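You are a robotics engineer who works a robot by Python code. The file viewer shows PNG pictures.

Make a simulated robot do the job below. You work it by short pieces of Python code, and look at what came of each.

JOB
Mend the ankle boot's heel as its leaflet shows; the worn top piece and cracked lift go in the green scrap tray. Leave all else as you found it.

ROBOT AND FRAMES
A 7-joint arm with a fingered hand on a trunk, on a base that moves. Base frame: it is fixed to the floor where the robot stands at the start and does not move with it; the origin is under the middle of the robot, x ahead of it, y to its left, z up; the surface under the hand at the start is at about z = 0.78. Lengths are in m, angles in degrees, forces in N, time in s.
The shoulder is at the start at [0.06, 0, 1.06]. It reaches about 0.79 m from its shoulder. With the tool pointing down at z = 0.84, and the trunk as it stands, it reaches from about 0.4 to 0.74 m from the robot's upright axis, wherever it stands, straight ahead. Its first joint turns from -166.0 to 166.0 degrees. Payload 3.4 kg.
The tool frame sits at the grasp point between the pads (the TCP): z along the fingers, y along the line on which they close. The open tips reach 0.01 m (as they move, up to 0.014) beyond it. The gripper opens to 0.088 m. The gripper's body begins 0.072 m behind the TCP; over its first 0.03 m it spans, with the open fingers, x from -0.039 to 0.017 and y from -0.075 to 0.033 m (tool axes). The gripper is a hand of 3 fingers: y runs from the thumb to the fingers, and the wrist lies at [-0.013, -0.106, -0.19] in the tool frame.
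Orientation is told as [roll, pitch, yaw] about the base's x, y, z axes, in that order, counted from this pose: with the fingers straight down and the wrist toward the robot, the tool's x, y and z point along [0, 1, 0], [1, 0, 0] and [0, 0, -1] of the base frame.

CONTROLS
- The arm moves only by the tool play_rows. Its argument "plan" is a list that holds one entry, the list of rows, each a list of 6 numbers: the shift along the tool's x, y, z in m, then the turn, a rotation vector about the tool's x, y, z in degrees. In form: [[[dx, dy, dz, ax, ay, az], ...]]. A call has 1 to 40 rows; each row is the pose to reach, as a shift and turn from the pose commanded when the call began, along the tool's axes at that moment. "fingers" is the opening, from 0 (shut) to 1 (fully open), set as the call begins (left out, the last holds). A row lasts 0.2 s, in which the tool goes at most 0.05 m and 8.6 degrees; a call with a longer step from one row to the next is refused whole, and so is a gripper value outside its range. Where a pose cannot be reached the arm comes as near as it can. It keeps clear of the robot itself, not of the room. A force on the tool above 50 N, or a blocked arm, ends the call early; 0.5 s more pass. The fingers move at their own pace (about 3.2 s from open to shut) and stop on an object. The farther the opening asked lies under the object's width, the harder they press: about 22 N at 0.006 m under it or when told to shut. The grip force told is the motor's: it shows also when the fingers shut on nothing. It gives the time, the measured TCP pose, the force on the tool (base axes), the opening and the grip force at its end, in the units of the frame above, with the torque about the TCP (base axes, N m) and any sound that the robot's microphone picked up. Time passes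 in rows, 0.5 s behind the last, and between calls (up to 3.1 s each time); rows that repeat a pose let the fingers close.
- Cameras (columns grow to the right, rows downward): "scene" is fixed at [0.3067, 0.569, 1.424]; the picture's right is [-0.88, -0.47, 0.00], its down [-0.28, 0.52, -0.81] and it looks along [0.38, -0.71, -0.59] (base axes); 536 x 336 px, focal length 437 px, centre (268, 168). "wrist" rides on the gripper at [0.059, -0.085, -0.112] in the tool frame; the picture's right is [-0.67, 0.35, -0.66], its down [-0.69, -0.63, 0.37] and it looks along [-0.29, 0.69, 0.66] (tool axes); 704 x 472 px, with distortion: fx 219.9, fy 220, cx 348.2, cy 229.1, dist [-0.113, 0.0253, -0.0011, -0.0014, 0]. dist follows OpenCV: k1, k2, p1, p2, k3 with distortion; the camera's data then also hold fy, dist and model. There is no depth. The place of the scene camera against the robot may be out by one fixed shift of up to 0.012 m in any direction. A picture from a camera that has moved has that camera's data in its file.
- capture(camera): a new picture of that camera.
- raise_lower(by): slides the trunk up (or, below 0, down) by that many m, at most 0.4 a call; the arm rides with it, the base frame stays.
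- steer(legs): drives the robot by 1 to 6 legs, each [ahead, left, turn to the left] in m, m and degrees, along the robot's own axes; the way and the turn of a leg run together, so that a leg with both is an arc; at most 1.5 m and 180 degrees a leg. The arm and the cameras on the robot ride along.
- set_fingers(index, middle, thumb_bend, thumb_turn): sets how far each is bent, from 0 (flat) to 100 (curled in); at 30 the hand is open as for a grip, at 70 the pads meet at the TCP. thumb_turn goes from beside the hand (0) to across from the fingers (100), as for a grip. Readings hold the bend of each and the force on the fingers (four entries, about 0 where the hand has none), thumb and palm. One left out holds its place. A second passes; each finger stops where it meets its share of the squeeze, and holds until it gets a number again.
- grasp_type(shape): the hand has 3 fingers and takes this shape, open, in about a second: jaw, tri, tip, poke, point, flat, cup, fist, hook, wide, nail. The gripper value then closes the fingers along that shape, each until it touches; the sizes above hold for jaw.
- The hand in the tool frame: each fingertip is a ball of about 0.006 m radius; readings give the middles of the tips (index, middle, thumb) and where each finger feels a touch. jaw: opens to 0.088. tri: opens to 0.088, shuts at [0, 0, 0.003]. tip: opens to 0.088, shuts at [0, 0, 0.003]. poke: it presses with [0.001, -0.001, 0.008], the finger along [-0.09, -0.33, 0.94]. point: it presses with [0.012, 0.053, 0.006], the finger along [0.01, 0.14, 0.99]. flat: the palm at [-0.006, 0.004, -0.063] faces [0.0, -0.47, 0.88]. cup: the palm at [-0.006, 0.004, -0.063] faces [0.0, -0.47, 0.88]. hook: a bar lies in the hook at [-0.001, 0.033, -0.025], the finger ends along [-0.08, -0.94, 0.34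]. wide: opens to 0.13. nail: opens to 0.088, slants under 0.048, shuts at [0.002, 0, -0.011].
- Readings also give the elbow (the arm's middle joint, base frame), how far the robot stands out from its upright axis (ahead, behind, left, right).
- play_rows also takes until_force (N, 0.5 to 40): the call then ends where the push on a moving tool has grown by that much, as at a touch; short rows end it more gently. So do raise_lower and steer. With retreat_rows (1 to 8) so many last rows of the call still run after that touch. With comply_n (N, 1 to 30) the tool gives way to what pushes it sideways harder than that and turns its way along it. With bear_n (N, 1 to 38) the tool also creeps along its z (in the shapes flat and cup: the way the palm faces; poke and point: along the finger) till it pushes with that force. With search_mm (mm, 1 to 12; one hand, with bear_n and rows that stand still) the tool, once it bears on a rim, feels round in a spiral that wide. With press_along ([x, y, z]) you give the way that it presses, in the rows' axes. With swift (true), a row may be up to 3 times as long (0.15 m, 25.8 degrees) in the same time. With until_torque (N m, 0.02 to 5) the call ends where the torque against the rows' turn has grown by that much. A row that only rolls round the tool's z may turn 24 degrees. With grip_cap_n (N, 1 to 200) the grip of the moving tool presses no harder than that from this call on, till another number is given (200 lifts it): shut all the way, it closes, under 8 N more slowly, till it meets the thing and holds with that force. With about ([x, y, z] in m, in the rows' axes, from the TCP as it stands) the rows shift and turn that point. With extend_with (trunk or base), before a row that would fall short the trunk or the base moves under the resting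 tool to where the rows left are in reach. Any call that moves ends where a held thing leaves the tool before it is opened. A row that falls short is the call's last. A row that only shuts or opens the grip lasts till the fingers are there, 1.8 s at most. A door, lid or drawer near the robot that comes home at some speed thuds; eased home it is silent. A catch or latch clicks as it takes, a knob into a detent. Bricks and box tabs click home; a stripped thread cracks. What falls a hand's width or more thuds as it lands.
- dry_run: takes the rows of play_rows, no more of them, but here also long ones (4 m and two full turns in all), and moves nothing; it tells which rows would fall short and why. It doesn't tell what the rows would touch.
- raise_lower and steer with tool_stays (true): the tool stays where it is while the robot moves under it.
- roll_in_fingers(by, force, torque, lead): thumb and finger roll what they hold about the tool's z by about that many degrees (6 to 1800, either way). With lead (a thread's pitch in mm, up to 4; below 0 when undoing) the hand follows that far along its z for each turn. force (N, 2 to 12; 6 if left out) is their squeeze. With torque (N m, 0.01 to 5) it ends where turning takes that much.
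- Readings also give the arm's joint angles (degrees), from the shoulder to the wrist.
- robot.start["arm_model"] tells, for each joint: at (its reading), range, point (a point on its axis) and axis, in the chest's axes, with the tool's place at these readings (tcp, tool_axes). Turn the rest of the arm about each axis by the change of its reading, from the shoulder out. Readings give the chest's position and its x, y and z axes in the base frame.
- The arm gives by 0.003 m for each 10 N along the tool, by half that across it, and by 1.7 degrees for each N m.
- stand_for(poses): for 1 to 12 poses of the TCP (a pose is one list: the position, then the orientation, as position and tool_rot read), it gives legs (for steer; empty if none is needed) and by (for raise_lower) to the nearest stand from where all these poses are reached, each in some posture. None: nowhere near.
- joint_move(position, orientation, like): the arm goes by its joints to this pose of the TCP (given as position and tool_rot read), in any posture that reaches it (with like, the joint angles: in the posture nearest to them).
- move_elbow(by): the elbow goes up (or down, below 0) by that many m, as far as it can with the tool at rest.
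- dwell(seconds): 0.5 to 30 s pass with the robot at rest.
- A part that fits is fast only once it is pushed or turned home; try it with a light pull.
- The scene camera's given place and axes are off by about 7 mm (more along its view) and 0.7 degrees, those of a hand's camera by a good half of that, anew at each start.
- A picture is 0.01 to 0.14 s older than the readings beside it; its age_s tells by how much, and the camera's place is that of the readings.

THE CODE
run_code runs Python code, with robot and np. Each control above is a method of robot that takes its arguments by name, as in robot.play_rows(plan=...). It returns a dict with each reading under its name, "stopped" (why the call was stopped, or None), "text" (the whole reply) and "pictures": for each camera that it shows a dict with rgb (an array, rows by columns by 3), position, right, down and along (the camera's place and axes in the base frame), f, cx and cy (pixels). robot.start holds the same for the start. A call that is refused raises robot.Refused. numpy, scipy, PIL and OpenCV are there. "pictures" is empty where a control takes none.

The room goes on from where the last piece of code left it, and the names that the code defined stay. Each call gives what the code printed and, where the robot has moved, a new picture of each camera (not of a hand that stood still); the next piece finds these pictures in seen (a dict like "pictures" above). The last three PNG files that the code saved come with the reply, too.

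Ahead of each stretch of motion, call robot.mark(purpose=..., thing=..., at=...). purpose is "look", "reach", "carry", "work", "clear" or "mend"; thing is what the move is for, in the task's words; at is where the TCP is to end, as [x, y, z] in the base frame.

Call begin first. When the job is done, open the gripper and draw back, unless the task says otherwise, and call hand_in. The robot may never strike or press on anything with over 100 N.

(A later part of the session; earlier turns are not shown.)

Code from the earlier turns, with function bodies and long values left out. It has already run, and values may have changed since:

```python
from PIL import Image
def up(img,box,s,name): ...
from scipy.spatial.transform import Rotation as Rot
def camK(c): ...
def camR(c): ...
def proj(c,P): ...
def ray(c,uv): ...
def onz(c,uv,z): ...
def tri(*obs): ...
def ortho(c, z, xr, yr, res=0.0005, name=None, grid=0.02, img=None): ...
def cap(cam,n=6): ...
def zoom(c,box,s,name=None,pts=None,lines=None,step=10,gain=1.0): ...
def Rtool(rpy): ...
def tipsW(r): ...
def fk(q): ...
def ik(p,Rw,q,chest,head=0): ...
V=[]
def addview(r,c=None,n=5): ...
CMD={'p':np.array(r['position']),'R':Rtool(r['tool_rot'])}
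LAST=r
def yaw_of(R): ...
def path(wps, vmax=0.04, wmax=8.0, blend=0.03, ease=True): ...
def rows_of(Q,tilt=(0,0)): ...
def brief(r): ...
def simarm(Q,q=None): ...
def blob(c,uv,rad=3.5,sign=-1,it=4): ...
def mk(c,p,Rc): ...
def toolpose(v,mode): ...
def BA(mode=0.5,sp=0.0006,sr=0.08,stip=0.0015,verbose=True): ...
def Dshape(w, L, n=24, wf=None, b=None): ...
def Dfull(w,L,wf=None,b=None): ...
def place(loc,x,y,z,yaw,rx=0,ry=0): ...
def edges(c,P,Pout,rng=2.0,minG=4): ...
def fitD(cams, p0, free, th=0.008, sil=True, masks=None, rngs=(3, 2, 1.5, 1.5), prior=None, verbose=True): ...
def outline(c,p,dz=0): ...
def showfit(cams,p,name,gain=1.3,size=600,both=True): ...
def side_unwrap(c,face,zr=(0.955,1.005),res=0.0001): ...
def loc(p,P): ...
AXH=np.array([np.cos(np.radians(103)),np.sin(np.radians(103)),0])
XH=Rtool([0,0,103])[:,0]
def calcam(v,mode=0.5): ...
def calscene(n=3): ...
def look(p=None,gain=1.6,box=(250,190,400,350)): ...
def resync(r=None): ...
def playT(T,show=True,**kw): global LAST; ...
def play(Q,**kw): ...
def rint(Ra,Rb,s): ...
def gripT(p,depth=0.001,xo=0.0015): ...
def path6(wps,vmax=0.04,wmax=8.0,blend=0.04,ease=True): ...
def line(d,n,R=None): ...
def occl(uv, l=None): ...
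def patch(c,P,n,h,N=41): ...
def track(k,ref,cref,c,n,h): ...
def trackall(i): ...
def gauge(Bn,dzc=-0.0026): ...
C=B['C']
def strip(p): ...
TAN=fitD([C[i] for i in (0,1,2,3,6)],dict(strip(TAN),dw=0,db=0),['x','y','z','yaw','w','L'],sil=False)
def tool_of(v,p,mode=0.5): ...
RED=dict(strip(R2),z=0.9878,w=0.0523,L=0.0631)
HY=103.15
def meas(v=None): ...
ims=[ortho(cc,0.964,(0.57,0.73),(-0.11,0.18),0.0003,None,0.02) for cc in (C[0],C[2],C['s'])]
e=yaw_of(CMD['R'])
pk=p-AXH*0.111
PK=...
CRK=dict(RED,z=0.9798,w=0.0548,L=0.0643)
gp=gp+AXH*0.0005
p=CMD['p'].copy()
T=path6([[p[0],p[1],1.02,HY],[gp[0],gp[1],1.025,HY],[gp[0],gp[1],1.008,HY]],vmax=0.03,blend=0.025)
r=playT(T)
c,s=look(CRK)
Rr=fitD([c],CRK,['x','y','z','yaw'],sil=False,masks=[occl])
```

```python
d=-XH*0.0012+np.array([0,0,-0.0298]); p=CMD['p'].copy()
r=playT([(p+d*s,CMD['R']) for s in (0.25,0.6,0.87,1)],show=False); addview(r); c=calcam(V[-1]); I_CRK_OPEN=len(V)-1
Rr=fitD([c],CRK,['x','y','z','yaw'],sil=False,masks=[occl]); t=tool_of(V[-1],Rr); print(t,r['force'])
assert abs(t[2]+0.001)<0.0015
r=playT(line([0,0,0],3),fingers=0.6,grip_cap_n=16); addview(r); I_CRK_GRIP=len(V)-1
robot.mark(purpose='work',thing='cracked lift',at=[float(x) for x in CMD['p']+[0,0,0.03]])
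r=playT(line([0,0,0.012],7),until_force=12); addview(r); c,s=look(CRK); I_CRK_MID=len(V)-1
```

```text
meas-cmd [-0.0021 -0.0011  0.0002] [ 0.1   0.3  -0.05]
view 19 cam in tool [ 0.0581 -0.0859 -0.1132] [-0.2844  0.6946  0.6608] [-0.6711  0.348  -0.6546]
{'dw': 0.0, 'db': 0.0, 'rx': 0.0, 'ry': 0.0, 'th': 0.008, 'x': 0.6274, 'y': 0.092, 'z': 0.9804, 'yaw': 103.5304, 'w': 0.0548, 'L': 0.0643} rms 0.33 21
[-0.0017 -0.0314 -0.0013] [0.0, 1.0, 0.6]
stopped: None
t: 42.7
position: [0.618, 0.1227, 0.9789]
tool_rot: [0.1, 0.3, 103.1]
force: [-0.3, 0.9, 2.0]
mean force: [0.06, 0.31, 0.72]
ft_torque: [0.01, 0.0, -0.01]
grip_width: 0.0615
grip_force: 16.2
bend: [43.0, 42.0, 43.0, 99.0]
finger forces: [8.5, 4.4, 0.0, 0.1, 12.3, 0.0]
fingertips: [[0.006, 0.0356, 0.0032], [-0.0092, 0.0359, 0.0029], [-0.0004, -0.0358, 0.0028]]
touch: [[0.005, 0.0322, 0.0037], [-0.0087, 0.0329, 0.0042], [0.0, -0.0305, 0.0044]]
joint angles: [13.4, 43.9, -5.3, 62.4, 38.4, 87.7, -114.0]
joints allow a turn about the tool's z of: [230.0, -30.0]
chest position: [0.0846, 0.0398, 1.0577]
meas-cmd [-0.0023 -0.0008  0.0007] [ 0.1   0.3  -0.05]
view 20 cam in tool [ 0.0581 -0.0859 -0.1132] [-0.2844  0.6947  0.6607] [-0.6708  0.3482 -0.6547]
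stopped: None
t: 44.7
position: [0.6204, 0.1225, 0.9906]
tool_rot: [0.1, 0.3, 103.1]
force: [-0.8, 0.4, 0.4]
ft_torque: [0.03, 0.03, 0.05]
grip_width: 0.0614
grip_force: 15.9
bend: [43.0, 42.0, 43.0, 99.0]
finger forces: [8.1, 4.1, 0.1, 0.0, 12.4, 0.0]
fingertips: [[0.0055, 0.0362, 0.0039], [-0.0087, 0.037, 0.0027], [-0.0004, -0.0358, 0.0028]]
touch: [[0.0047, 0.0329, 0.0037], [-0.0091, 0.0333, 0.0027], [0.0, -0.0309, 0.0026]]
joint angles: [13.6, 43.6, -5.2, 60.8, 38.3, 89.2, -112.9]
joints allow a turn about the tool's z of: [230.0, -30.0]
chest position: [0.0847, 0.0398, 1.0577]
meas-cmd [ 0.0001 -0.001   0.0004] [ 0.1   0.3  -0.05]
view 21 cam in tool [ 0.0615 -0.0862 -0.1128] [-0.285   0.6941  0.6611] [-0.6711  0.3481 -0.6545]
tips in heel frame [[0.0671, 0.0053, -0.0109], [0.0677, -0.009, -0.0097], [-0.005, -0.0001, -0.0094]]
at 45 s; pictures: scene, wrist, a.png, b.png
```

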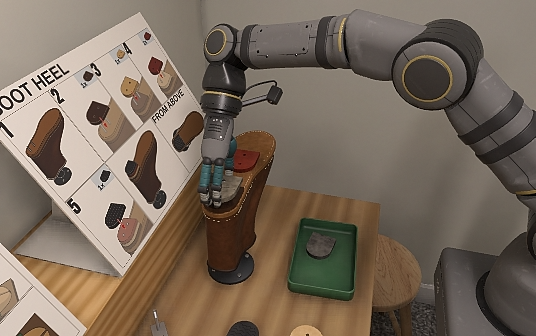

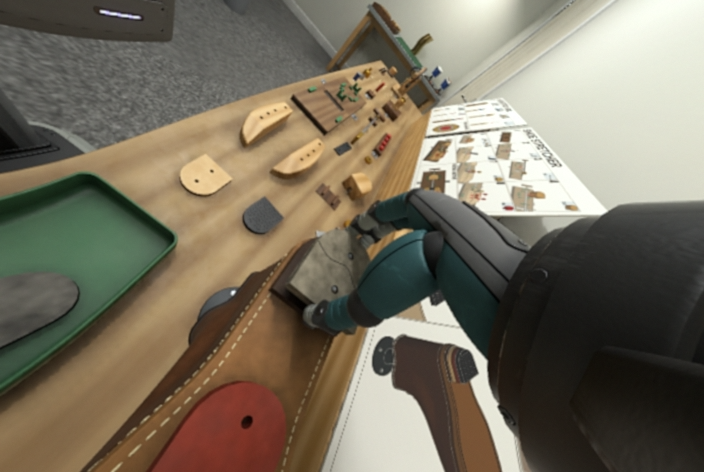

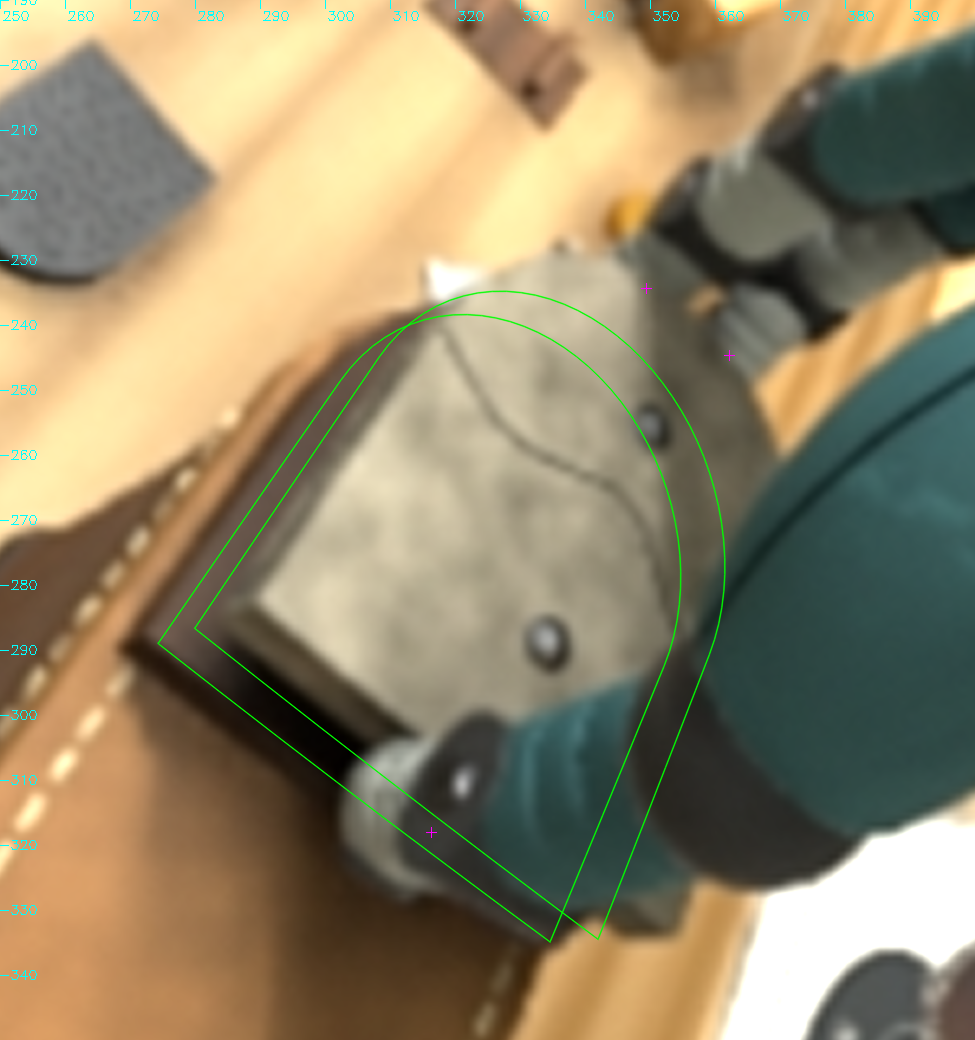

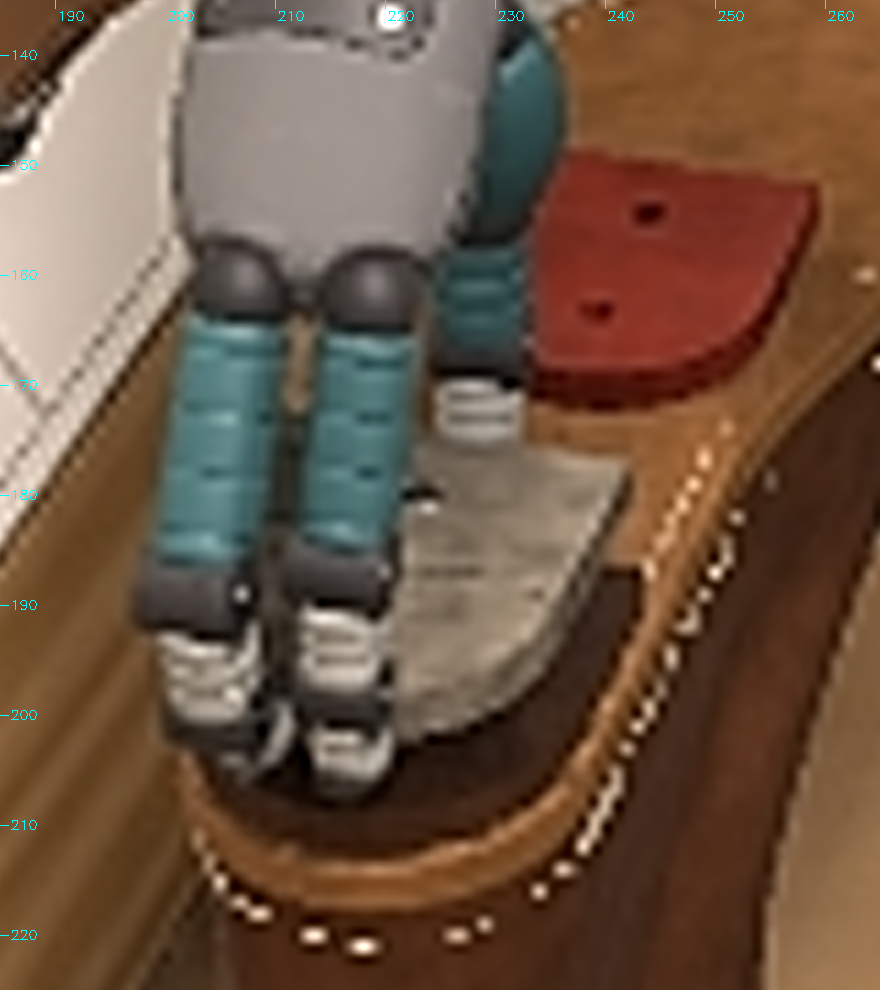

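```python
r=playT(line([0,0,0.014],5)); addview(r,n=8); I_REF=len(V)-1; S_REF=calscene(4); CMD_REF=(CMD['p'].copy(),CMD['R'].copy())
def simT(T,q=None,every=3):
    q=np.array(LAST['joint angles']) if q is None else q
    for i,(p,Rw) in enumerate(T):
        q2,e,pts=ik(p,Rw,q,np.array(LAST['chest position']),13.1); dq=np.abs(q2-q).max(); q=q2
        if i%every==0 or i==len(T)-1: print(np.round(p,3),round(yaw_of(Rw)[2]),np.round(q),round(e,1),'dq',round(dq),'elb',np.round(pts[3],2),'wr',np.round(pts[5],3))
    return q
p=CMD['p'].copy(); save=dict(CMD)
T=path6([[p[0],p[1],1.035,100],[0.53,0.09,1.04,20],[0.47,0.05,0.98,-60],[0.442,0.025,0.87,-73],[0.442,0.025,0.804,-73]],blend=0.05)
print(len(T),playT(T,dry=True)); q=simT(T)
CMD['p'],CMD['R']=T[-1]
T2=path6([[0.442,0.025,0.85,-73],[0.43,0.187,0.85,-76],[0.43,0.187,0.79,-76]]); q=simT(T2,q)
CMD.update(save); print(playT((T+T2)[-40:],dry=True))
```

```text
stopped: None
t: 46.1
position: [0.6181, 0.1224, 1.0035]
tool_rot: [0.1, 0.3, 103.1]
force: [0.8, -0.7, 0.3]
ft_torque: [0.0, -0.01, 0.03]
grip_width: 0.0614
grip_force: 16.0
bend: [43.0, 42.0, 43.0, 99.0]
finger forces: [8.1, 4.3, 0.0, 0.0, 12.4, 0.0]
fingertips: [[0.0055, 0.0362, 0.0039], [-0.0087, 0.037, 0.0027], [-0.0004, -0.0358, 0.0028]]
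touch: [[0.0042, 0.033, 0.0038], [-0.0089, 0.0326, 0.0024], [0.0001, -0.0311, 0.0028]]
joint angles: [13.7, 42.8, -5.1, 59.5, 38.1, 90.9, -111.7]
joints allow a turn about the tool's z of: [220.0, -20.0]
chest position: [0.0847, 0.0398, 1.0577]
meas-cmd [-0.0022 -0.0011 -0.0007] [ 0.1   0.3  -0.05]
view 22 cam in tool [ 0.0581 -0.0854 -0.1131] [-0.285   0.6948  0.6603] [-0.6715  0.3469 -0.6549]
27 every row is in reach
fingertips at the last pose, as now bent (base frame): [[0.457, -0.01, 0.801], [0.444, -0.015, 0.802], [0.431, 0.056, 0.801]]
[0.62  0.124 1.016] 102 [  14.   42.   -5.   58.   39.   92. -110.] 0.0 dq 2 elb [0.34 0.05 1.23] wr [0.655 0.023 1.206]
[0.599 0.116 1.035] 81 [ 12.  26.  -8.  80.  42.  77. -99.] 0.0 dq 8 elb [0.29 0.05 1.28] wr [0.596 0.009 1.224]
[0.572 0.106 1.038] 58 [  9.  11. -11. 100.  42.  59. -84.] 0.0 dq 6 elb [0.23 0.05 1.31] wr [0.526 0.01  1.227]
[0.547 0.095 1.036] 34 [  7.  -2. -10. 116.  34.  41. -60.] 0.0 dq 10 elb [0.17 0.05 1.32] wr [0.466 0.026 1.225]
[0.525 0.085 1.028] 10 [ 14. -11.   1. 126.  13.  29. -19.] 0.0 dq 15 elb [0.13 0.05 1.32] wr [0.423 0.054 1.218]
[0.505 0.073 1.015] -14 [ 32. -16.  23. 133. -11.  28.  28.] 0.0 dq 15 elb [0.11 0.08 1.32] wr [0.399 0.086 1.204]
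[0.486 0.061 0.994] -37 [ 47. -18.  44. 135. -25.  35.  66.] 0.0 dq 12 elb [0.11 0.1  1.31] wr [0.395 0.115 1.184]
[0.464 0.045 0.954] -61 [ 60. -10.  62. 136. -38.  46. 102.] 0.0 dq 14 elb [0.14 0.1  1.32] wr [0.402 0.131 1.143]
[0.442 0.025 0.842] -73 [ 47.  24.  49. 140. -76.  57. 149.] 0.0 dq 12 elb [0.26 0.01 1.29] wr [0.399 0.123 1.031]
[0.442 0.025 0.804] -73 [ 42.  34.  43. 138. -86.  59. 158.] 0.0 dq 3 elb [ 0.3  -0.01  1.26] wr [0.399 0.123 0.994]
[0.442 0.025 0.815] -73 [ 43.  31.  45. 139. -83.  59. 156.] 0.0 dq 3 elb [ 0.29 -0.    1.27] wr [0.399 0.123 1.004]
[0.437 0.094 0.85 ] -74 [ 36.  28.  54. 134. -68.  67. 155.] 0.0 dq 6 elb [0.28 0.02 1.28] wr [0.396 0.193 1.04 ]
[0.43  0.187 0.824] -76 [ 16.  43.  51. 121. -66.  77. 166.] 0.0 dq 7 elb [0.34 0.07 1.23] wr [0.392 0.287 1.013]
[0.43  0.187 0.79 ] -76 [ 13.  49.  46. 119. -70.  75. 170.] 0.0 dq 2 elb [0.36 0.08 1.21] wr [0.392 0.287 0.98 ]
every row is in reach
fingertips at the last pose, as now bent (base frame): [[0.443, 0.151, 0.786], [0.429, 0.147, 0.787], [0.42, 0.219, 0.787]]
at 46 s; pictures: scene, wrist
```

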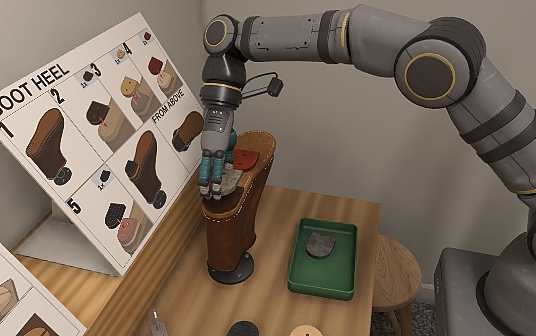

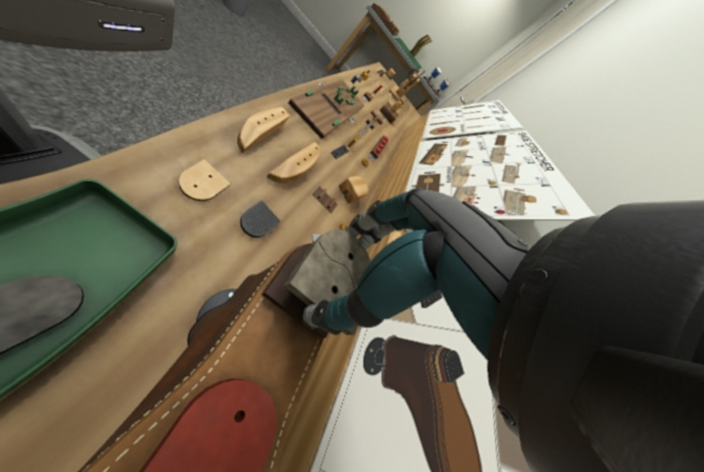

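```python
p=CMD['p'].copy()
T=path6([[p[0],p[1],1.035,100],[0.53,0.09,1.04,20],[0.47,0.05,0.98,-60],[0.445,0.027,0.87,-73],[0.445,0.027,0.812,-73]],blend=0.05)
robot.mark(purpose='carry',thing='cracked lift',at=[0.445,0.027,0.794])
r=playT(T); addview(r); S_BARE=calscene(6)
c=calcam(V[-1]); ortho(c,0.803,(0.37,0.58),(-0.12,0.13),0.0003,'a.png',0.02); zoom(S_BARE,(185,135,265,225),11,'b.png',gain=1.5); print(tipsW(r))
```

```text
stopped: None
t: 52.2
position: [0.4433, 0.0244, 0.8128]
tool_rot: [-0.2, -0.4, -72.7]
force: [-0.5, -0.1, -0.1]
ft_torque: [0.01, -0.02, -0.02]
grip_width: 0.062
grip_force: 16.3
bend: [42.0, 42.0, 42.0, 99.0]
finger forces: [8.4, 4.2, 0.1, 0.1, 12.0, 0.0]
fingertips: [[0.0044, 0.0369, 0.0035], [-0.0087, 0.037, 0.0027], [-0.0004, -0.0358, 0.0028]]
touch: [[0.0044, 0.0332, 0.0033], [-0.0085, 0.0331, 0.0026], [0.0002, -0.0311, 0.0033]]
joint angles: [37.5, 29.9, 39.6, 138.1, -82.1, 56.4, 155.7]
joints allow a turn about the tool's z of: [160.0, -20.0]
chest position: [0.0843, 0.0398, 1.0578]
meas-cmd [-0.0017 -0.0026  0.0008] [-0.2 -0.4  0.3]
view 23 cam in tool [ 0.0583 -0.0851 -0.1123] [-0.2846  0.6935  0.6619] [-0.6713  0.3487 -0.654 ]
[[ 0.4585 -0.0095  0.8095]
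 [ 0.446  -0.0135  0.8104]
 [ 0.4323  0.0584  0.8098]]
at 52 s; pictures: scene, wrist, a.png, b.png
```

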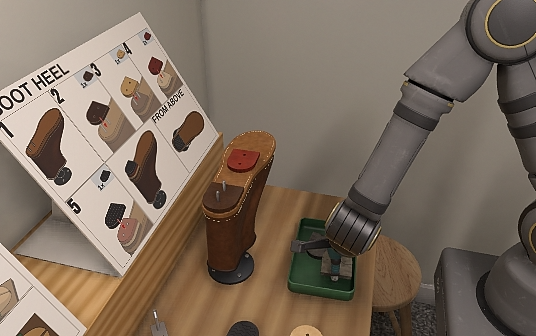

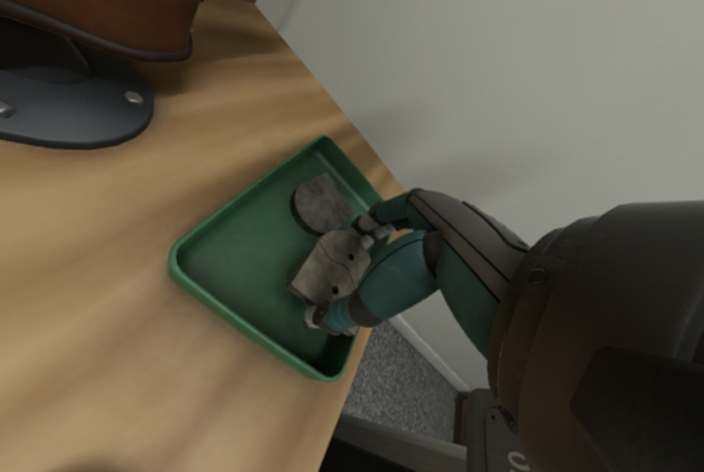

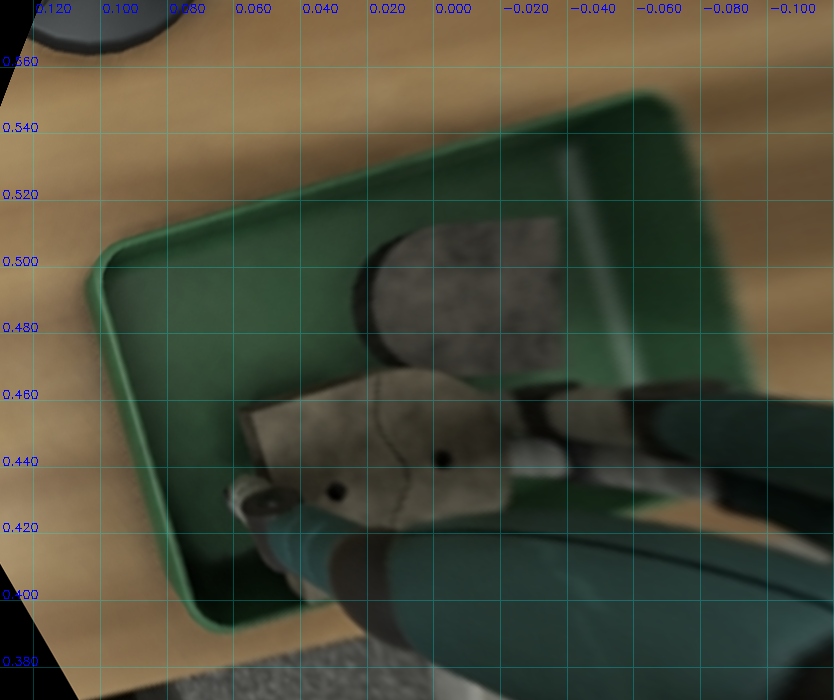

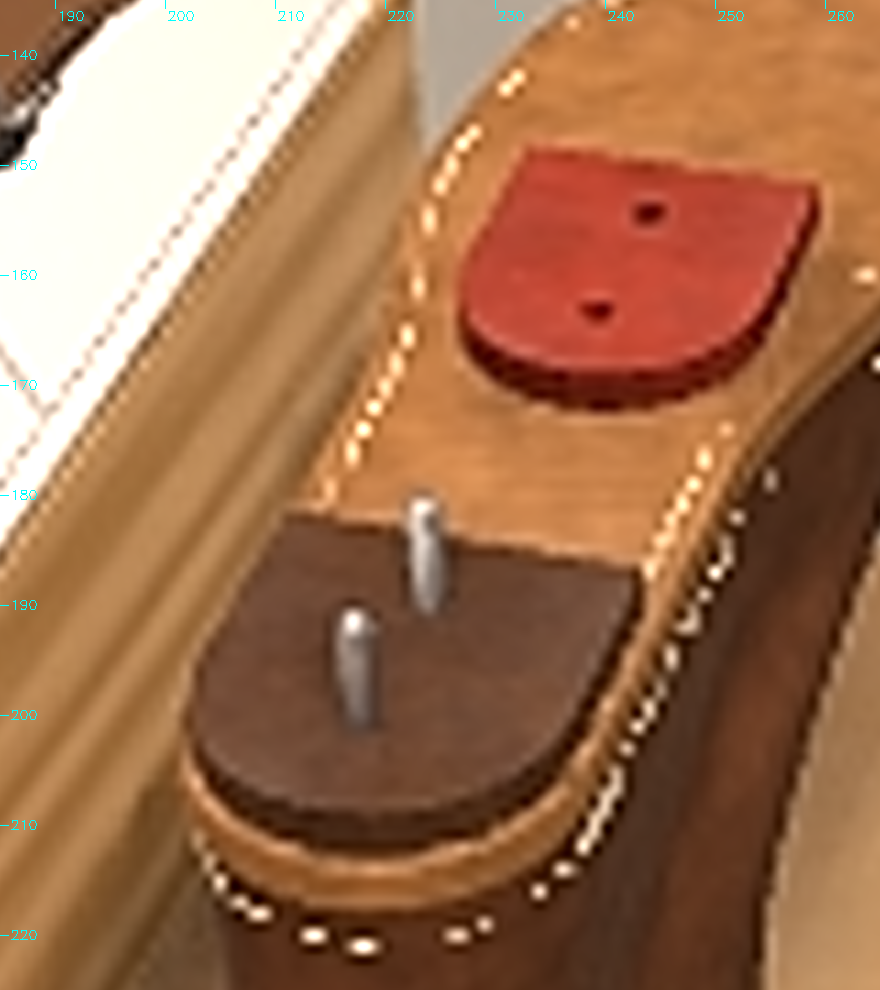

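```python
p=CMD['p'].copy(); sh=np.array([-0.284,0.959,0])*0.004-np.array([0.959,0.284,0])*0.001
T=[(p+sh*0.6+[0,0,-0.004],CMD['R']),(p+sh+[0,0,-0.008],CMD['R'])]+[(p+sh+[0,0,-z],CMD['R']) for z in (0.012,0.015,0.017,0.019,0.021,0.023)]
r=playT(T,until_force=2.5); addview(r)
assert r['position'][2]<0.797
robot.mark(purpose='clear',thing='cracked lift',at=[float(x) for x in CMD['p']])
r=playT(line([0,0,0.001],2),fingers=0.82); addview(r)
zoom(V[-1],(250,170,410,390),5,'a.png',gain=1.8)
```

```text
stopped: stopped in row 8: the force on the tool changed by as much as was asked; the commanded pose now lies on the row's line, as far along as the tool got
t: 54.3
position: [0.4411, 0.028, 0.7939]
tool_rot: [0.0, -0.4, -72.7]
force: [-0.2, -0.1, 2.0]
ft_torque: [0.03, 0.02, 0.06]
grip_width: 0.0621
grip_force: 15.8
bend: [43.0, 42.0, 42.0, 100.0]
finger forces: [8.2, 4.5, 0.0, 0.0, 13.1, 0.0]
fingertips: [[0.0044, 0.0356, 0.0039], [-0.0087, 0.037, 0.0027], [-0.0004, -0.0358, 0.0028]]
touch: [[0.0039, 0.0332, 0.0042], [-0.0076, 0.0327, 0.0045], [-0.0006, -0.0313, 0.0042]]
joint angles: [34.8, 34.4, 37.1, 137.2, -85.8, 57.1, 160.1]
joints allow a turn about the tool's z of: [160.0, -20.0]
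chest position: [0.0843, 0.0397, 1.0578]
stopped in row 8: the force on the tool changed by as much as was asked; the commanded pose now lies on the row's line, as far along as the tool got
meas-cmd [-0.0018 -0.0026  0.0049] [ 0.  -0.4  0.3]
view 24 cam in tool [ 0.0594 -0.0848 -0.1138] [-0.2889  0.6933  0.6602] [-0.6685  0.3475 -0.6575]
stopped: None
t: 55.7
position: [0.4417, 0.0279, 0.7949]
tool_rot: [-0.2, -0.4, -72.8]
force: [0.4, 0.0, -0.1]
ft_torque: [-0.01, -0.01, 0.03]
grip_width: 0.0737
grip_force: 0.0
bend: [37.0, 37.0, 36.0, 98.0]
finger forces: [0.0, 0.0, 0.0, 0.1, 0.1, 0.0]
fingertips: [[0.0046, 0.0419, 0.004], [-0.0092, 0.0421, 0.0047], [0.0003, -0.0433, 0.0024]]
joint angles: [35.0, 34.2, 37.1, 137.2, -85.7, 57.0, 159.9]
joints allow a turn about the tool's z of: [160.0, -20.0]
chest position: [0.0844, 0.0398, 1.0578]
meas-cmd [ 0.0006 -0.0001  0.    ] [-0.2 -0.  -0.1]
view 25 cam in tool [ 0.0588 -0.085  -0.1115] [-0.2839  0.6945  0.6611] [-0.671   0.3485 -0.6543]
at 56 s; pictures: scene, wrist, a.png
```

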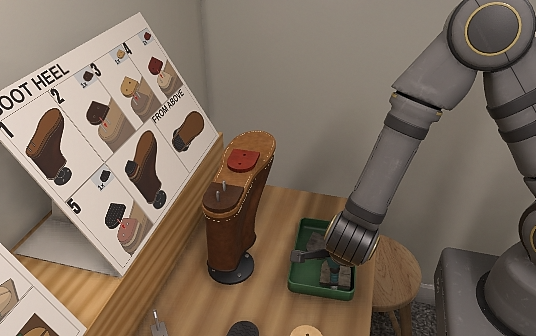

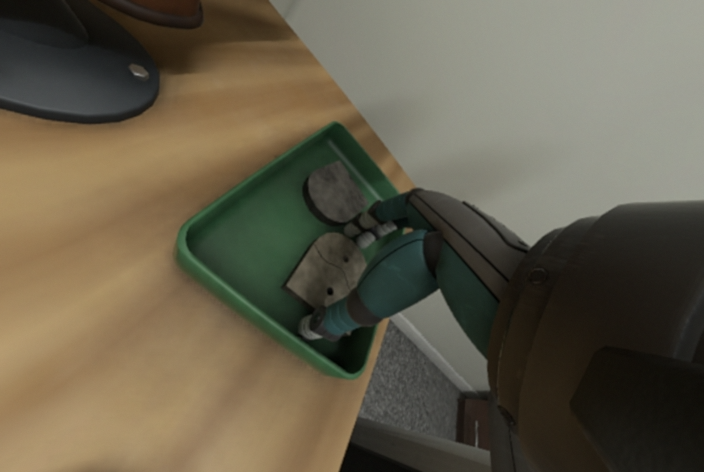

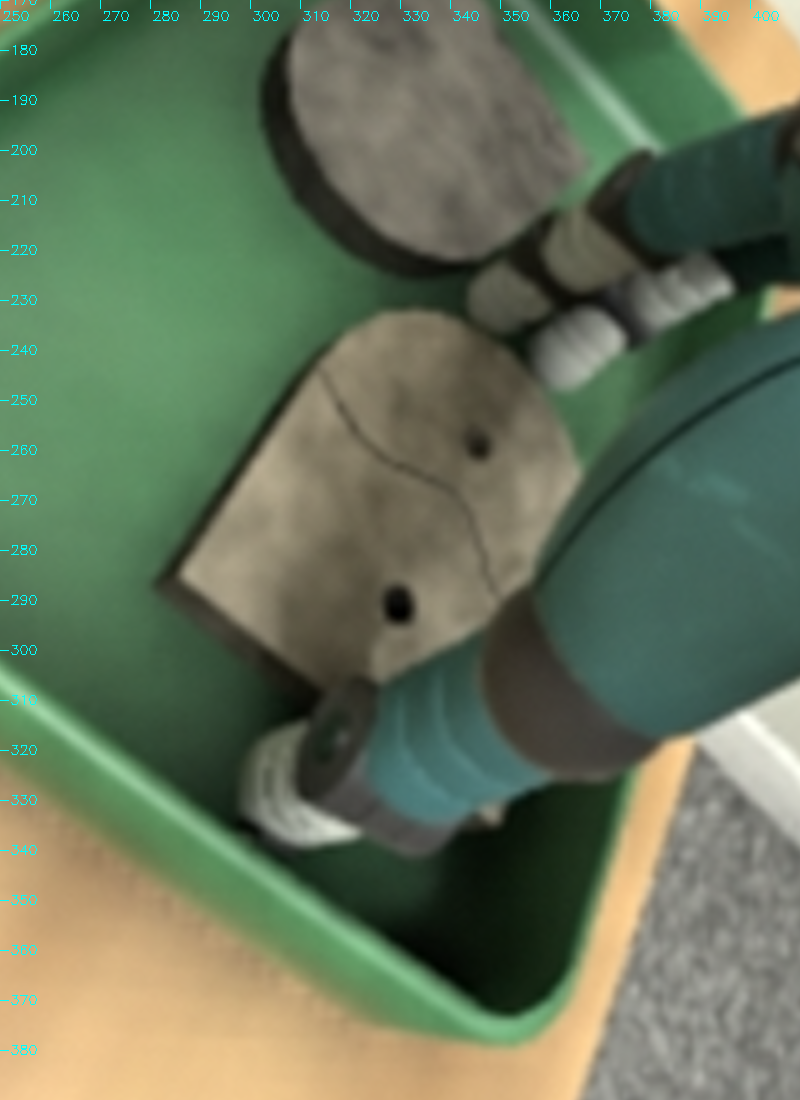

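```python
gp,gR=gripT(TAN,depth=-0.001,xo=0.0015); p=CMD['p'].copy(); ty=TAN['yaw']
T=path6([[p[0],p[1],0.858,-73],[gp[0],gp[1],0.85,ty],[gp[0],gp[1],0.812,ty]],blend=0.03,vmax=0.035)
print(len(T),playT(T,dry=True))
robot.mark(purpose='reach',thing='new tan lift',at=[float(x) for x in gp])
r=playT(T); addview(r); c=calcam(V[-1])
Tn=fitD([c],dict(strip(TAN),w=0.0548,L=0.0643),['x','y','z','yaw'],sil=False,masks=[occl],rngs=(4,3,2,1.5)); print(tool_of(V[-1],Tn)); showfit([c],Tn,'a.png',size=800,gain=1.2)
```

```text
9 every row is in reach
fingertips at the last pose, as now bent (base frame): [[0.448, 0.149, 0.81], [0.435, 0.145, 0.809], [0.423, 0.23, 0.81]]
stopped: None
t: 58.1
position: [0.4326, 0.187, 0.8131]
tool_rot: [0.1, 0.0, -75.9]
force: [-0.6, -0.9, -0.5]
ft_torque: [-0.01, 0.04, -0.03]
grip_width: 0.0744
grip_force: 0.1
bend: [37.0, 37.0, 36.0, 98.0]
finger forces: [0.1, 0.0, 0.0, 0.0, 0.1, 0.0]
fingertips: [[0.0046, 0.0419, 0.004], [-0.0092, 0.0421, 0.0047], [0.0003, -0.0433, 0.0024]]
joint angles: [12.1, 43.4, 45.7, 120.1, -65.2, 74.0, 166.1]
joints allow a turn about the tool's z of: [120.0, -70.0]
chest position: [0.0844, 0.0401, 1.0578]
meas-cmd [ 0.001  -0.0008  0.0011] [0.1    0.     0.0748]
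view 26 cam in tool [ 0.0581 -0.0874 -0.1123] [-0.2858  0.6916  0.6633] [-0.6698  0.3508 -0.6545]
{'dw': 0.0, 'db': 0.0, 'rx': 0.0, 'ry': 0.0, 'th': 0.008, 'x': 0.4224, 'y': 0.2182, 'z': 0.7874, 'yaw': -76.1149, 'w': 0.0548, 'L': 0.0643} rms 0.11 37
[-0.0019 -0.0314  0.0258]
at 58 s; pictures: scene, wrist, a.png
```

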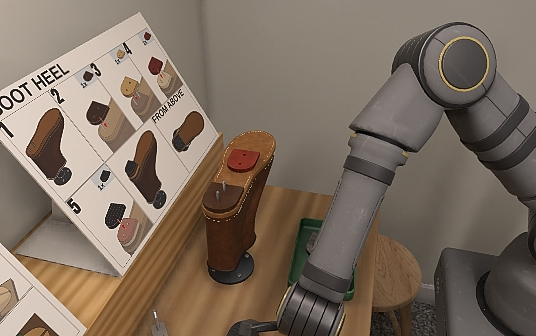

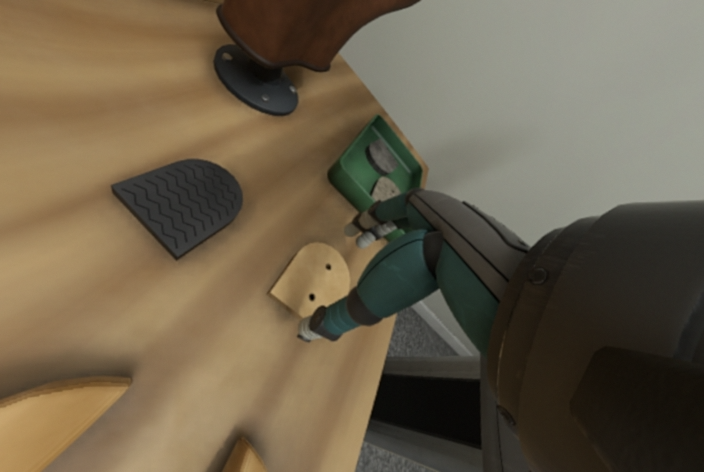

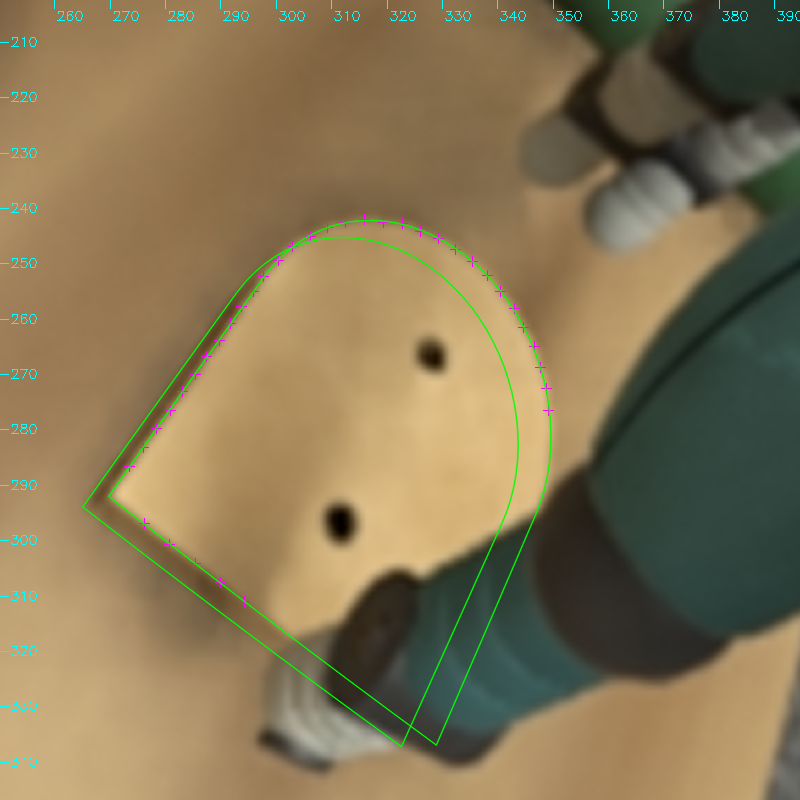

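```python
p=CMD['p'].copy()
T=[(p+[0,0,-z],CMD['R']) for z in (0.005,0.010,0.015,0.019,0.021,0.0225,0.024,0.0255,0.027)]
r=playT(T,until_force=6); addview(r); c=calcam(V[-1])
Tn=fitD([c],strip(Tn),['x','y','z','yaw'],sil=False,masks=[occl],rngs=(3,2,1.5)); print(tool_of(V[-1],Tn)); showfit([c],Tn,'a.png',size=800,gain=1.2)
```

```text
stopped: stopped in row 9: the force on the tool changed by as much as was asked; the commanded pose now lies on the row's line, as far along as the tool got
t: 60.6
position: [0.4326, 0.188, 0.7886]
tool_rot: [0.0, -0.1, -75.9]
force: [0.3, 0.8, 3.0]
ft_torque: [-0.13, 0.0, -0.03]
grip_width: 0.074
grip_force: 0.1
bend: [37.0, 38.0, 36.0, 98.0]
finger forces: [0.0, 2.3, 0.1, 0.0, 0.1, 0.0]
fingertips: [[0.0046, 0.0419, 0.004], [-0.0087, 0.0426, 0.0028], [0.0003, -0.0433, 0.0024]]
touch: [-, [-0.0084, 0.0434, 0.01], -]
joint angles: [9.5, 47.3, 42.4, 118.7, -67.8, 72.6, 168.5]
joints allow a turn about the tool's z of: [120.0, -70.0]
chest position: [0.0843, 0.0401, 1.0577]
stopped in row 9: the force on the tool changed by as much as was asked; the commanded pose now lies on the row's line, as far along as the tool got
meas-cmd [0.001  0.0002 0.0036] [ 0.     -0.1     0.0748]
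view 27 cam in tool [ 0.0589 -0.0847 -0.1134] [-0.2842  0.694   0.6616] [-0.6719  0.3481 -0.6538]
{'dw': 0.0, 'db': 0.0, 'rx': 0.0, 'ry': 0.0, 'th': 0.008, 'x': 0.4224, 'y': 0.2177, 'z': 0.7863, 'yaw': -76.1014, 'w': 0.0548, 'L': 0.0643} rms 0.12 23
[-0.0028 -0.0315  0.0029]
at 61 s; pictures: scene, wrist, a.png
```

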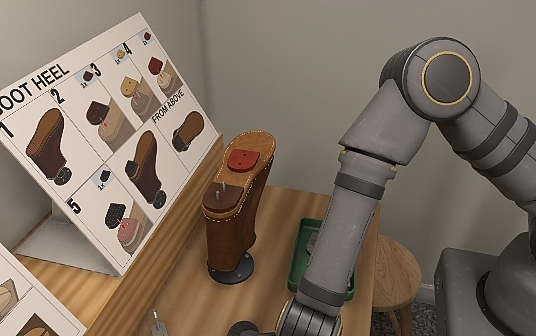

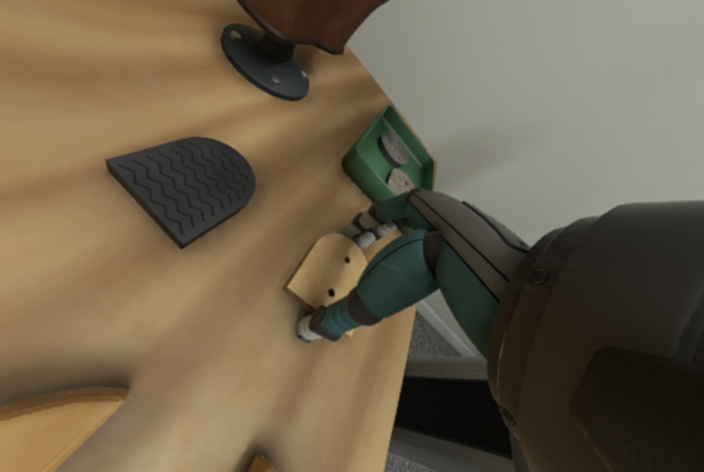

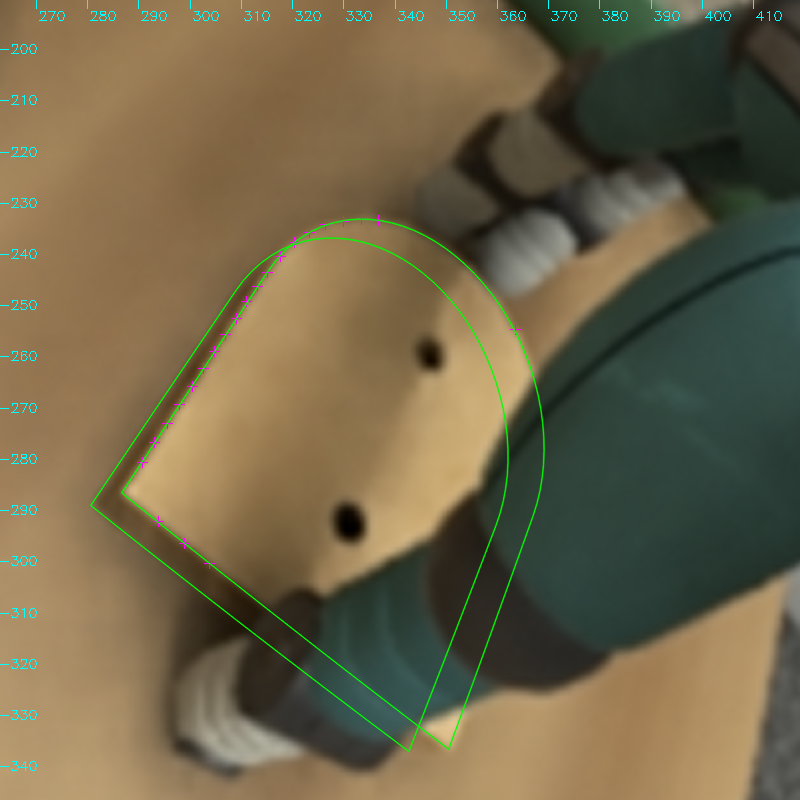

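```python
Rt=CMD['R']@Rot.from_euler('x',-0.8,degrees=True).as_matrix()   # thumb a little lower
print((Rt@[0,-0.04,0])[2])
p=CMD['p']+[0,0,-0.0016]-CMD['R'][:,0]*0.0005
r=playT([(p,Rt)]*1); 
r=playT([(p,Rt)]*3,fingers=0.6,grip_cap_n=11); addview(r); c=calcam(V[-1]); I_TAN_TABLE=len(V)-1
Tn=fitD([c],strip(Tn),['x','y','z','yaw'],sil=False,masks=[occl],rngs=(3,2,1.5)); print(tool_of(V[-1],Tn)); showfit([c],Tn,'a.png',size=800,gain=1.2)
```

```text
-0.000628292692472827
stopped: None
t: 61.5
position: [0.4325, 0.1883, 0.7883]
tool_rot: [0.1, -0.6, -76.2]
force: [-0.7, 0.4, 3.4]
ft_torque: [-0.09, -0.02, 0.02]
grip_width: 0.0741
grip_force: 0.0
bend: [37.0, 37.0, 36.0, 98.0]
finger forces: [0.1, 3.2, 0.1, 0.0, 0.4, 0.0]
fingertips: [[0.0046, 0.0419, 0.004], [-0.0087, 0.0426, 0.0028], [0.0003, -0.0433, 0.0024]]
touch: [-, [-0.0073, 0.0434, 0.0103], [0.0001, -0.0427, 0.0089]]
joint angles: [9.0, 47.6, 42.1, 118.3, -67.7, 73.1, 168.8]
joints allow a turn about the tool's z of: [120.0, -80.0]
chest position: [0.0843, 0.0402, 1.0578]
meas-cmd [0.0004 0.0004 0.0013] [ 0.1  0.3 -0.3]
stopped: None
t: 63.0
position: [0.4324, 0.1887, 0.7898]
tool_rot: [0.3, -0.6, -76.1]
force: [0.4, 0.7, 4.9]
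mean force: [-0.32, 0.19, 4.19]
ft_torque: [-0.01, 0.03, 0.05]
grip_width: 0.0575
grip_force: 11.3
bend: [44.0, 43.0, 45.0, 99.0]
finger forces: [6.5, 5.2, 0.0, 0.1, 11.9, 0.1]
fingertips: [[0.0046, 0.0352, 0.0025], [-0.0093, 0.0358, 0.004], [0.0002, -0.0362, 0.0011]]
touch: [[0.0041, 0.0317, 0.0028], [-0.0083, 0.0326, 0.0064], [0.0001, -0.0338, 0.0039]]
joint angles: [8.9, 47.6, 42.2, 118.4, -67.7, 73.0, 168.8]
joints allow a turn about the tool's z of: [120.0, -80.0]
chest position: [0.0842, 0.0401, 1.0578]
meas-cmd [0.0003 0.0008 0.0028] [ 0.3  0.3 -0.2]
view 28 cam in tool [ 0.0595 -0.0856 -0.1118] [-0.2879  0.6936  0.6603] [-0.6685  0.3483 -0.6572]
{'dw': 0.0, 'db': 0.0, 'rx': 0.0, 'ry': 0.0, 'th': 0.008, 'x': 0.4219, 'y': 0.2188, 'z': 0.7869, 'yaw': -76.6016, 'w': 0.0548, 'L': 0.0643} rms 0.15 24
[-0.0031 -0.0315  0.0026]
at 63 s; pictures: scene, wrist, a.png
```

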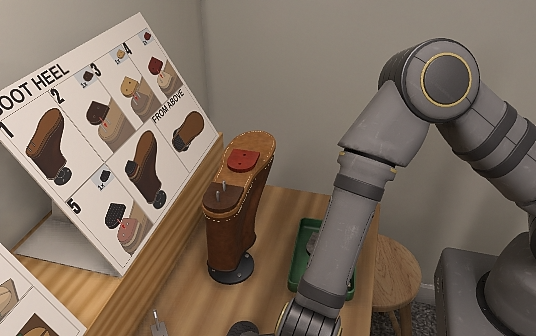

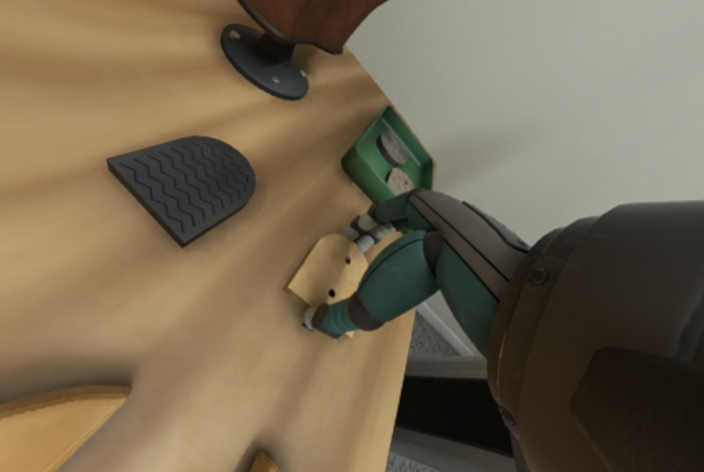

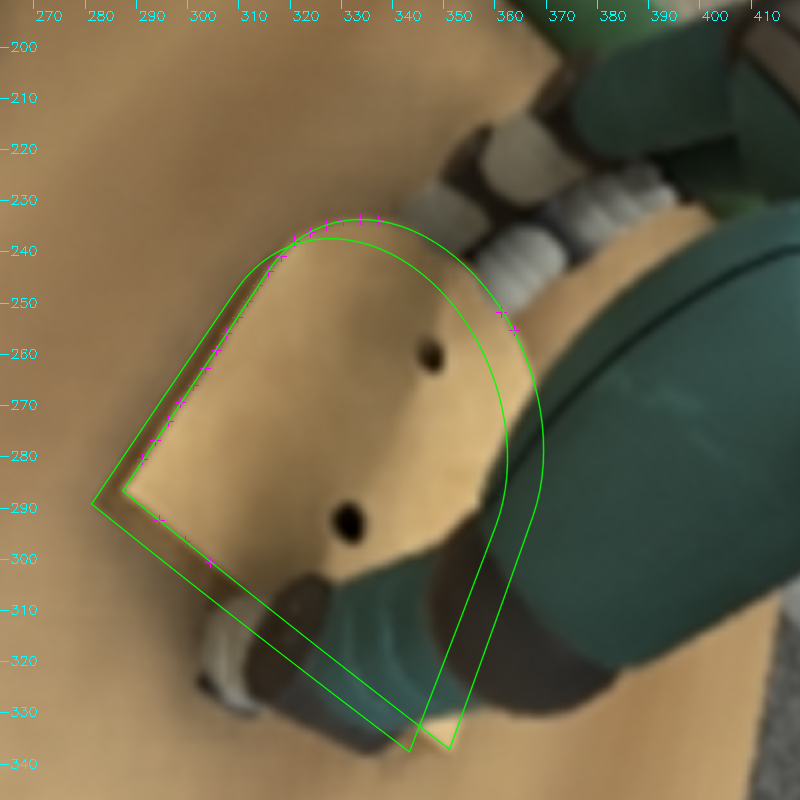

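```python
robot.mark(purpose='carry',thing='new tan lift',at=[0.618,0.122,1.01])
p=CMD['p'].copy()
r=playT([(p+[0,0,z],CMD['R']) for z in (0.002,0.005,0.009,0.014)]); addview(r); c=calcam(V[-1])
zoom(V[-1],(260,200,400,350),6,'a.png',gain=1.3,pts=[blob(V[I_TAN_TABLE],(331.3,292.8),6),blob(V[I_TAN_TABLE],(347.5,260),5)])
```

```text
stopped: None
t: 64.4
position: [0.4309, 0.187, 0.8002]
tool_rot: [0.0, -0.5, -76.2]
force: [-0.8, 0.9, 0.4]
ft_torque: [0.0, 0.0, 0.03]
grip_width: 0.0574
grip_force: 10.8
bend: [44.0, 43.0, 45.0, 99.0]
finger forces: [6.6, 3.7, 0.0, 0.0, 10.5, 0.1]
fingertips: [[0.0046, 0.0352, 0.0025], [-0.0093, 0.0358, 0.004], [0.0002, -0.0362, 0.0011]]
touch: [[0.0047, 0.0311, 0.0032], [-0.0089, 0.0321, 0.0038], [-0.0004, -0.0316, 0.002]]
joint angles: [9.8, 45.2, 43.2, 119.2, -66.0, 73.5, 167.6]
joints allow a turn about the tool's z of: [120.0, -70.0]
chest position: [0.0844, 0.0401, 1.0578]
meas-cmd [-0.0012 -0.0009 -0.0008] [ 0.   0.4 -0.3]
view 29 cam in tool [ 0.0598 -0.0862 -0.1133] [-0.2841  0.6946  0.6609] [-0.672   0.3475 -0.654 ]
at 64 s; pictures: scene, wrist, a.png
```

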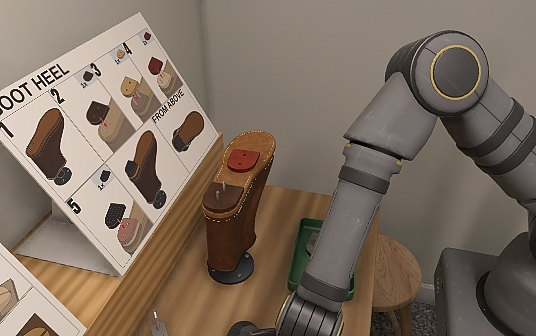

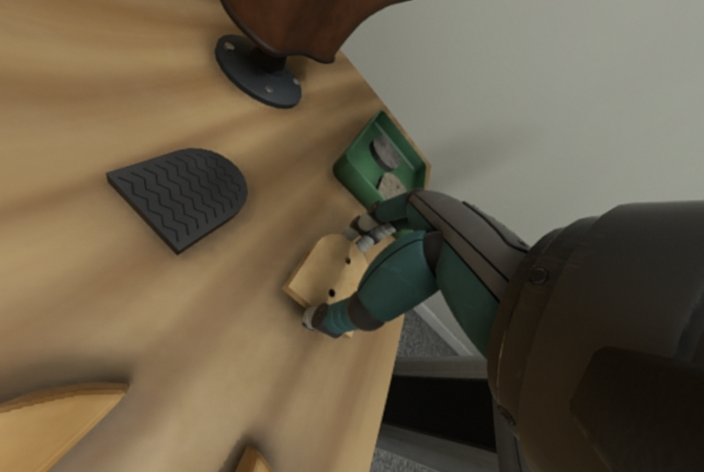

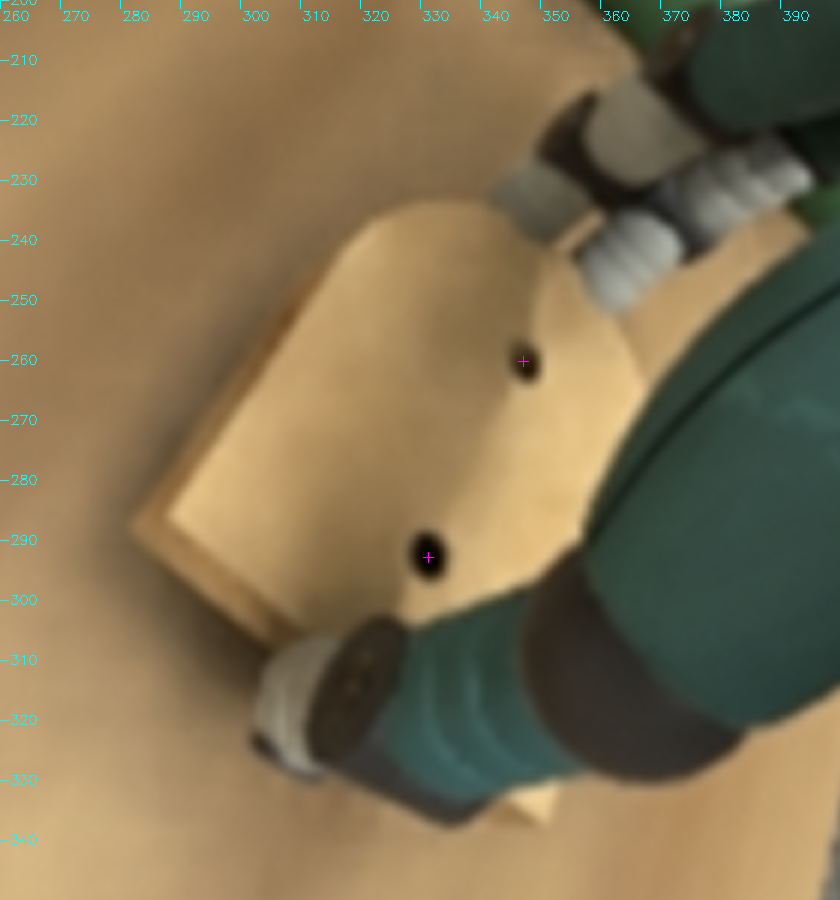

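```python
def Rp_of(p): return Rot.from_euler('xyz',[p.get('rx',0),p.get('ry',0),p['yaw']],degrees=True).as_matrix()
def inhand(v,p):
    tp,Rw=toolpose(v,0.5); return Rw.T@(np.array([p['x'],p['y'],p['z']])-tp),Rw.T@Rp_of(p)
t_h,R_h=inhand(V[I_TAN_TABLE],dict(Tn,yaw=-76.3))
HEEL=np.array([0.6274,0.0924]); 
def target(t_h,R_h,ztop):
    Rw=Rot.from_euler('z',103.25,degrees=True).as_matrix()@R_h.T
    return np.r_[HEEL,ztop]-Rw@t_h,Rw
hp,hR=target(t_h,R_h,0.992+0.008+0.007); e=yaw_of(hR); print(hp,e)
p=CMD['p'].copy()
T=path6([[p[0]+0.005,p[1],0.90,-72],[0.47,0.17,1.0,-50],[0.53,0.14,1.045,20],np.r_[hp[:2],1.042,e],np.r_[hp,e]],blend=0.05,vmax=0.035,wmax=7.5)
print(len(T),playT(T,dry=True))
robot.mark(purpose='carry',thing='new tan lift',at=[float(x) for x in hp])
r=playT(T); addview(r,n=8); c,s=look()
```

```text
[0.6171 0.1223 1.0099] [  0.22    -0.6072 103.4342]
29 every row is in reach
fingertips at the last pose, as now bent (base frame): [[0.605, 0.153, 1.008], [0.618, 0.157, 1.008], [0.626, 0.085, 1.007]]
stopped: None
t: 70.9
position: [0.6171, 0.1214, 1.009]
tool_rot: [0.2, -0.8, 102.9]
force: [-0.6, 0.4, 0.3]
ft_torque: [0.02, -0.02, 0.01]
grip_width: 0.0597
grip_force: 11.1
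bend: [43.0, 43.0, 43.0, 99.0]
finger forces: [7.3, 4.0, 0.0, 0.1, 11.0, 0.1]
fingertips: [[0.0044, 0.035, 0.0037], [-0.0093, 0.0366, 0.0038], [-0.0002, -0.0355, 0.0027]]
touch: [[0.0035, 0.0322, 0.0044], [-0.0083, 0.0318, 0.0029], [-0.0003, -0.0322, 0.0036]]
joint angles: [18.6, 42.7, 2.7, 59.1, 34.1, 90.4, -109.8]
joints allow a turn about the tool's z of: [90.0, -20.0]
chest position: [0.0848, 0.0397, 1.0579]
meas-cmd [-0.     -0.0009 -0.0009] [-0.02   -0.1928 -0.5342]
view 30 cam in tool [ 0.0587 -0.0862 -0.1132] [-0.2852  0.6945  0.6605] [-0.6692  0.3491 -0.656 ]
tips in heel frame [[0.0656, 0.0075, 0.0084], [0.0671, -0.0062, 0.0083], [-0.0049, 0.0037, 0.0084]]
at 71 s; pictures: scene, wrist, a.png, b.png
```

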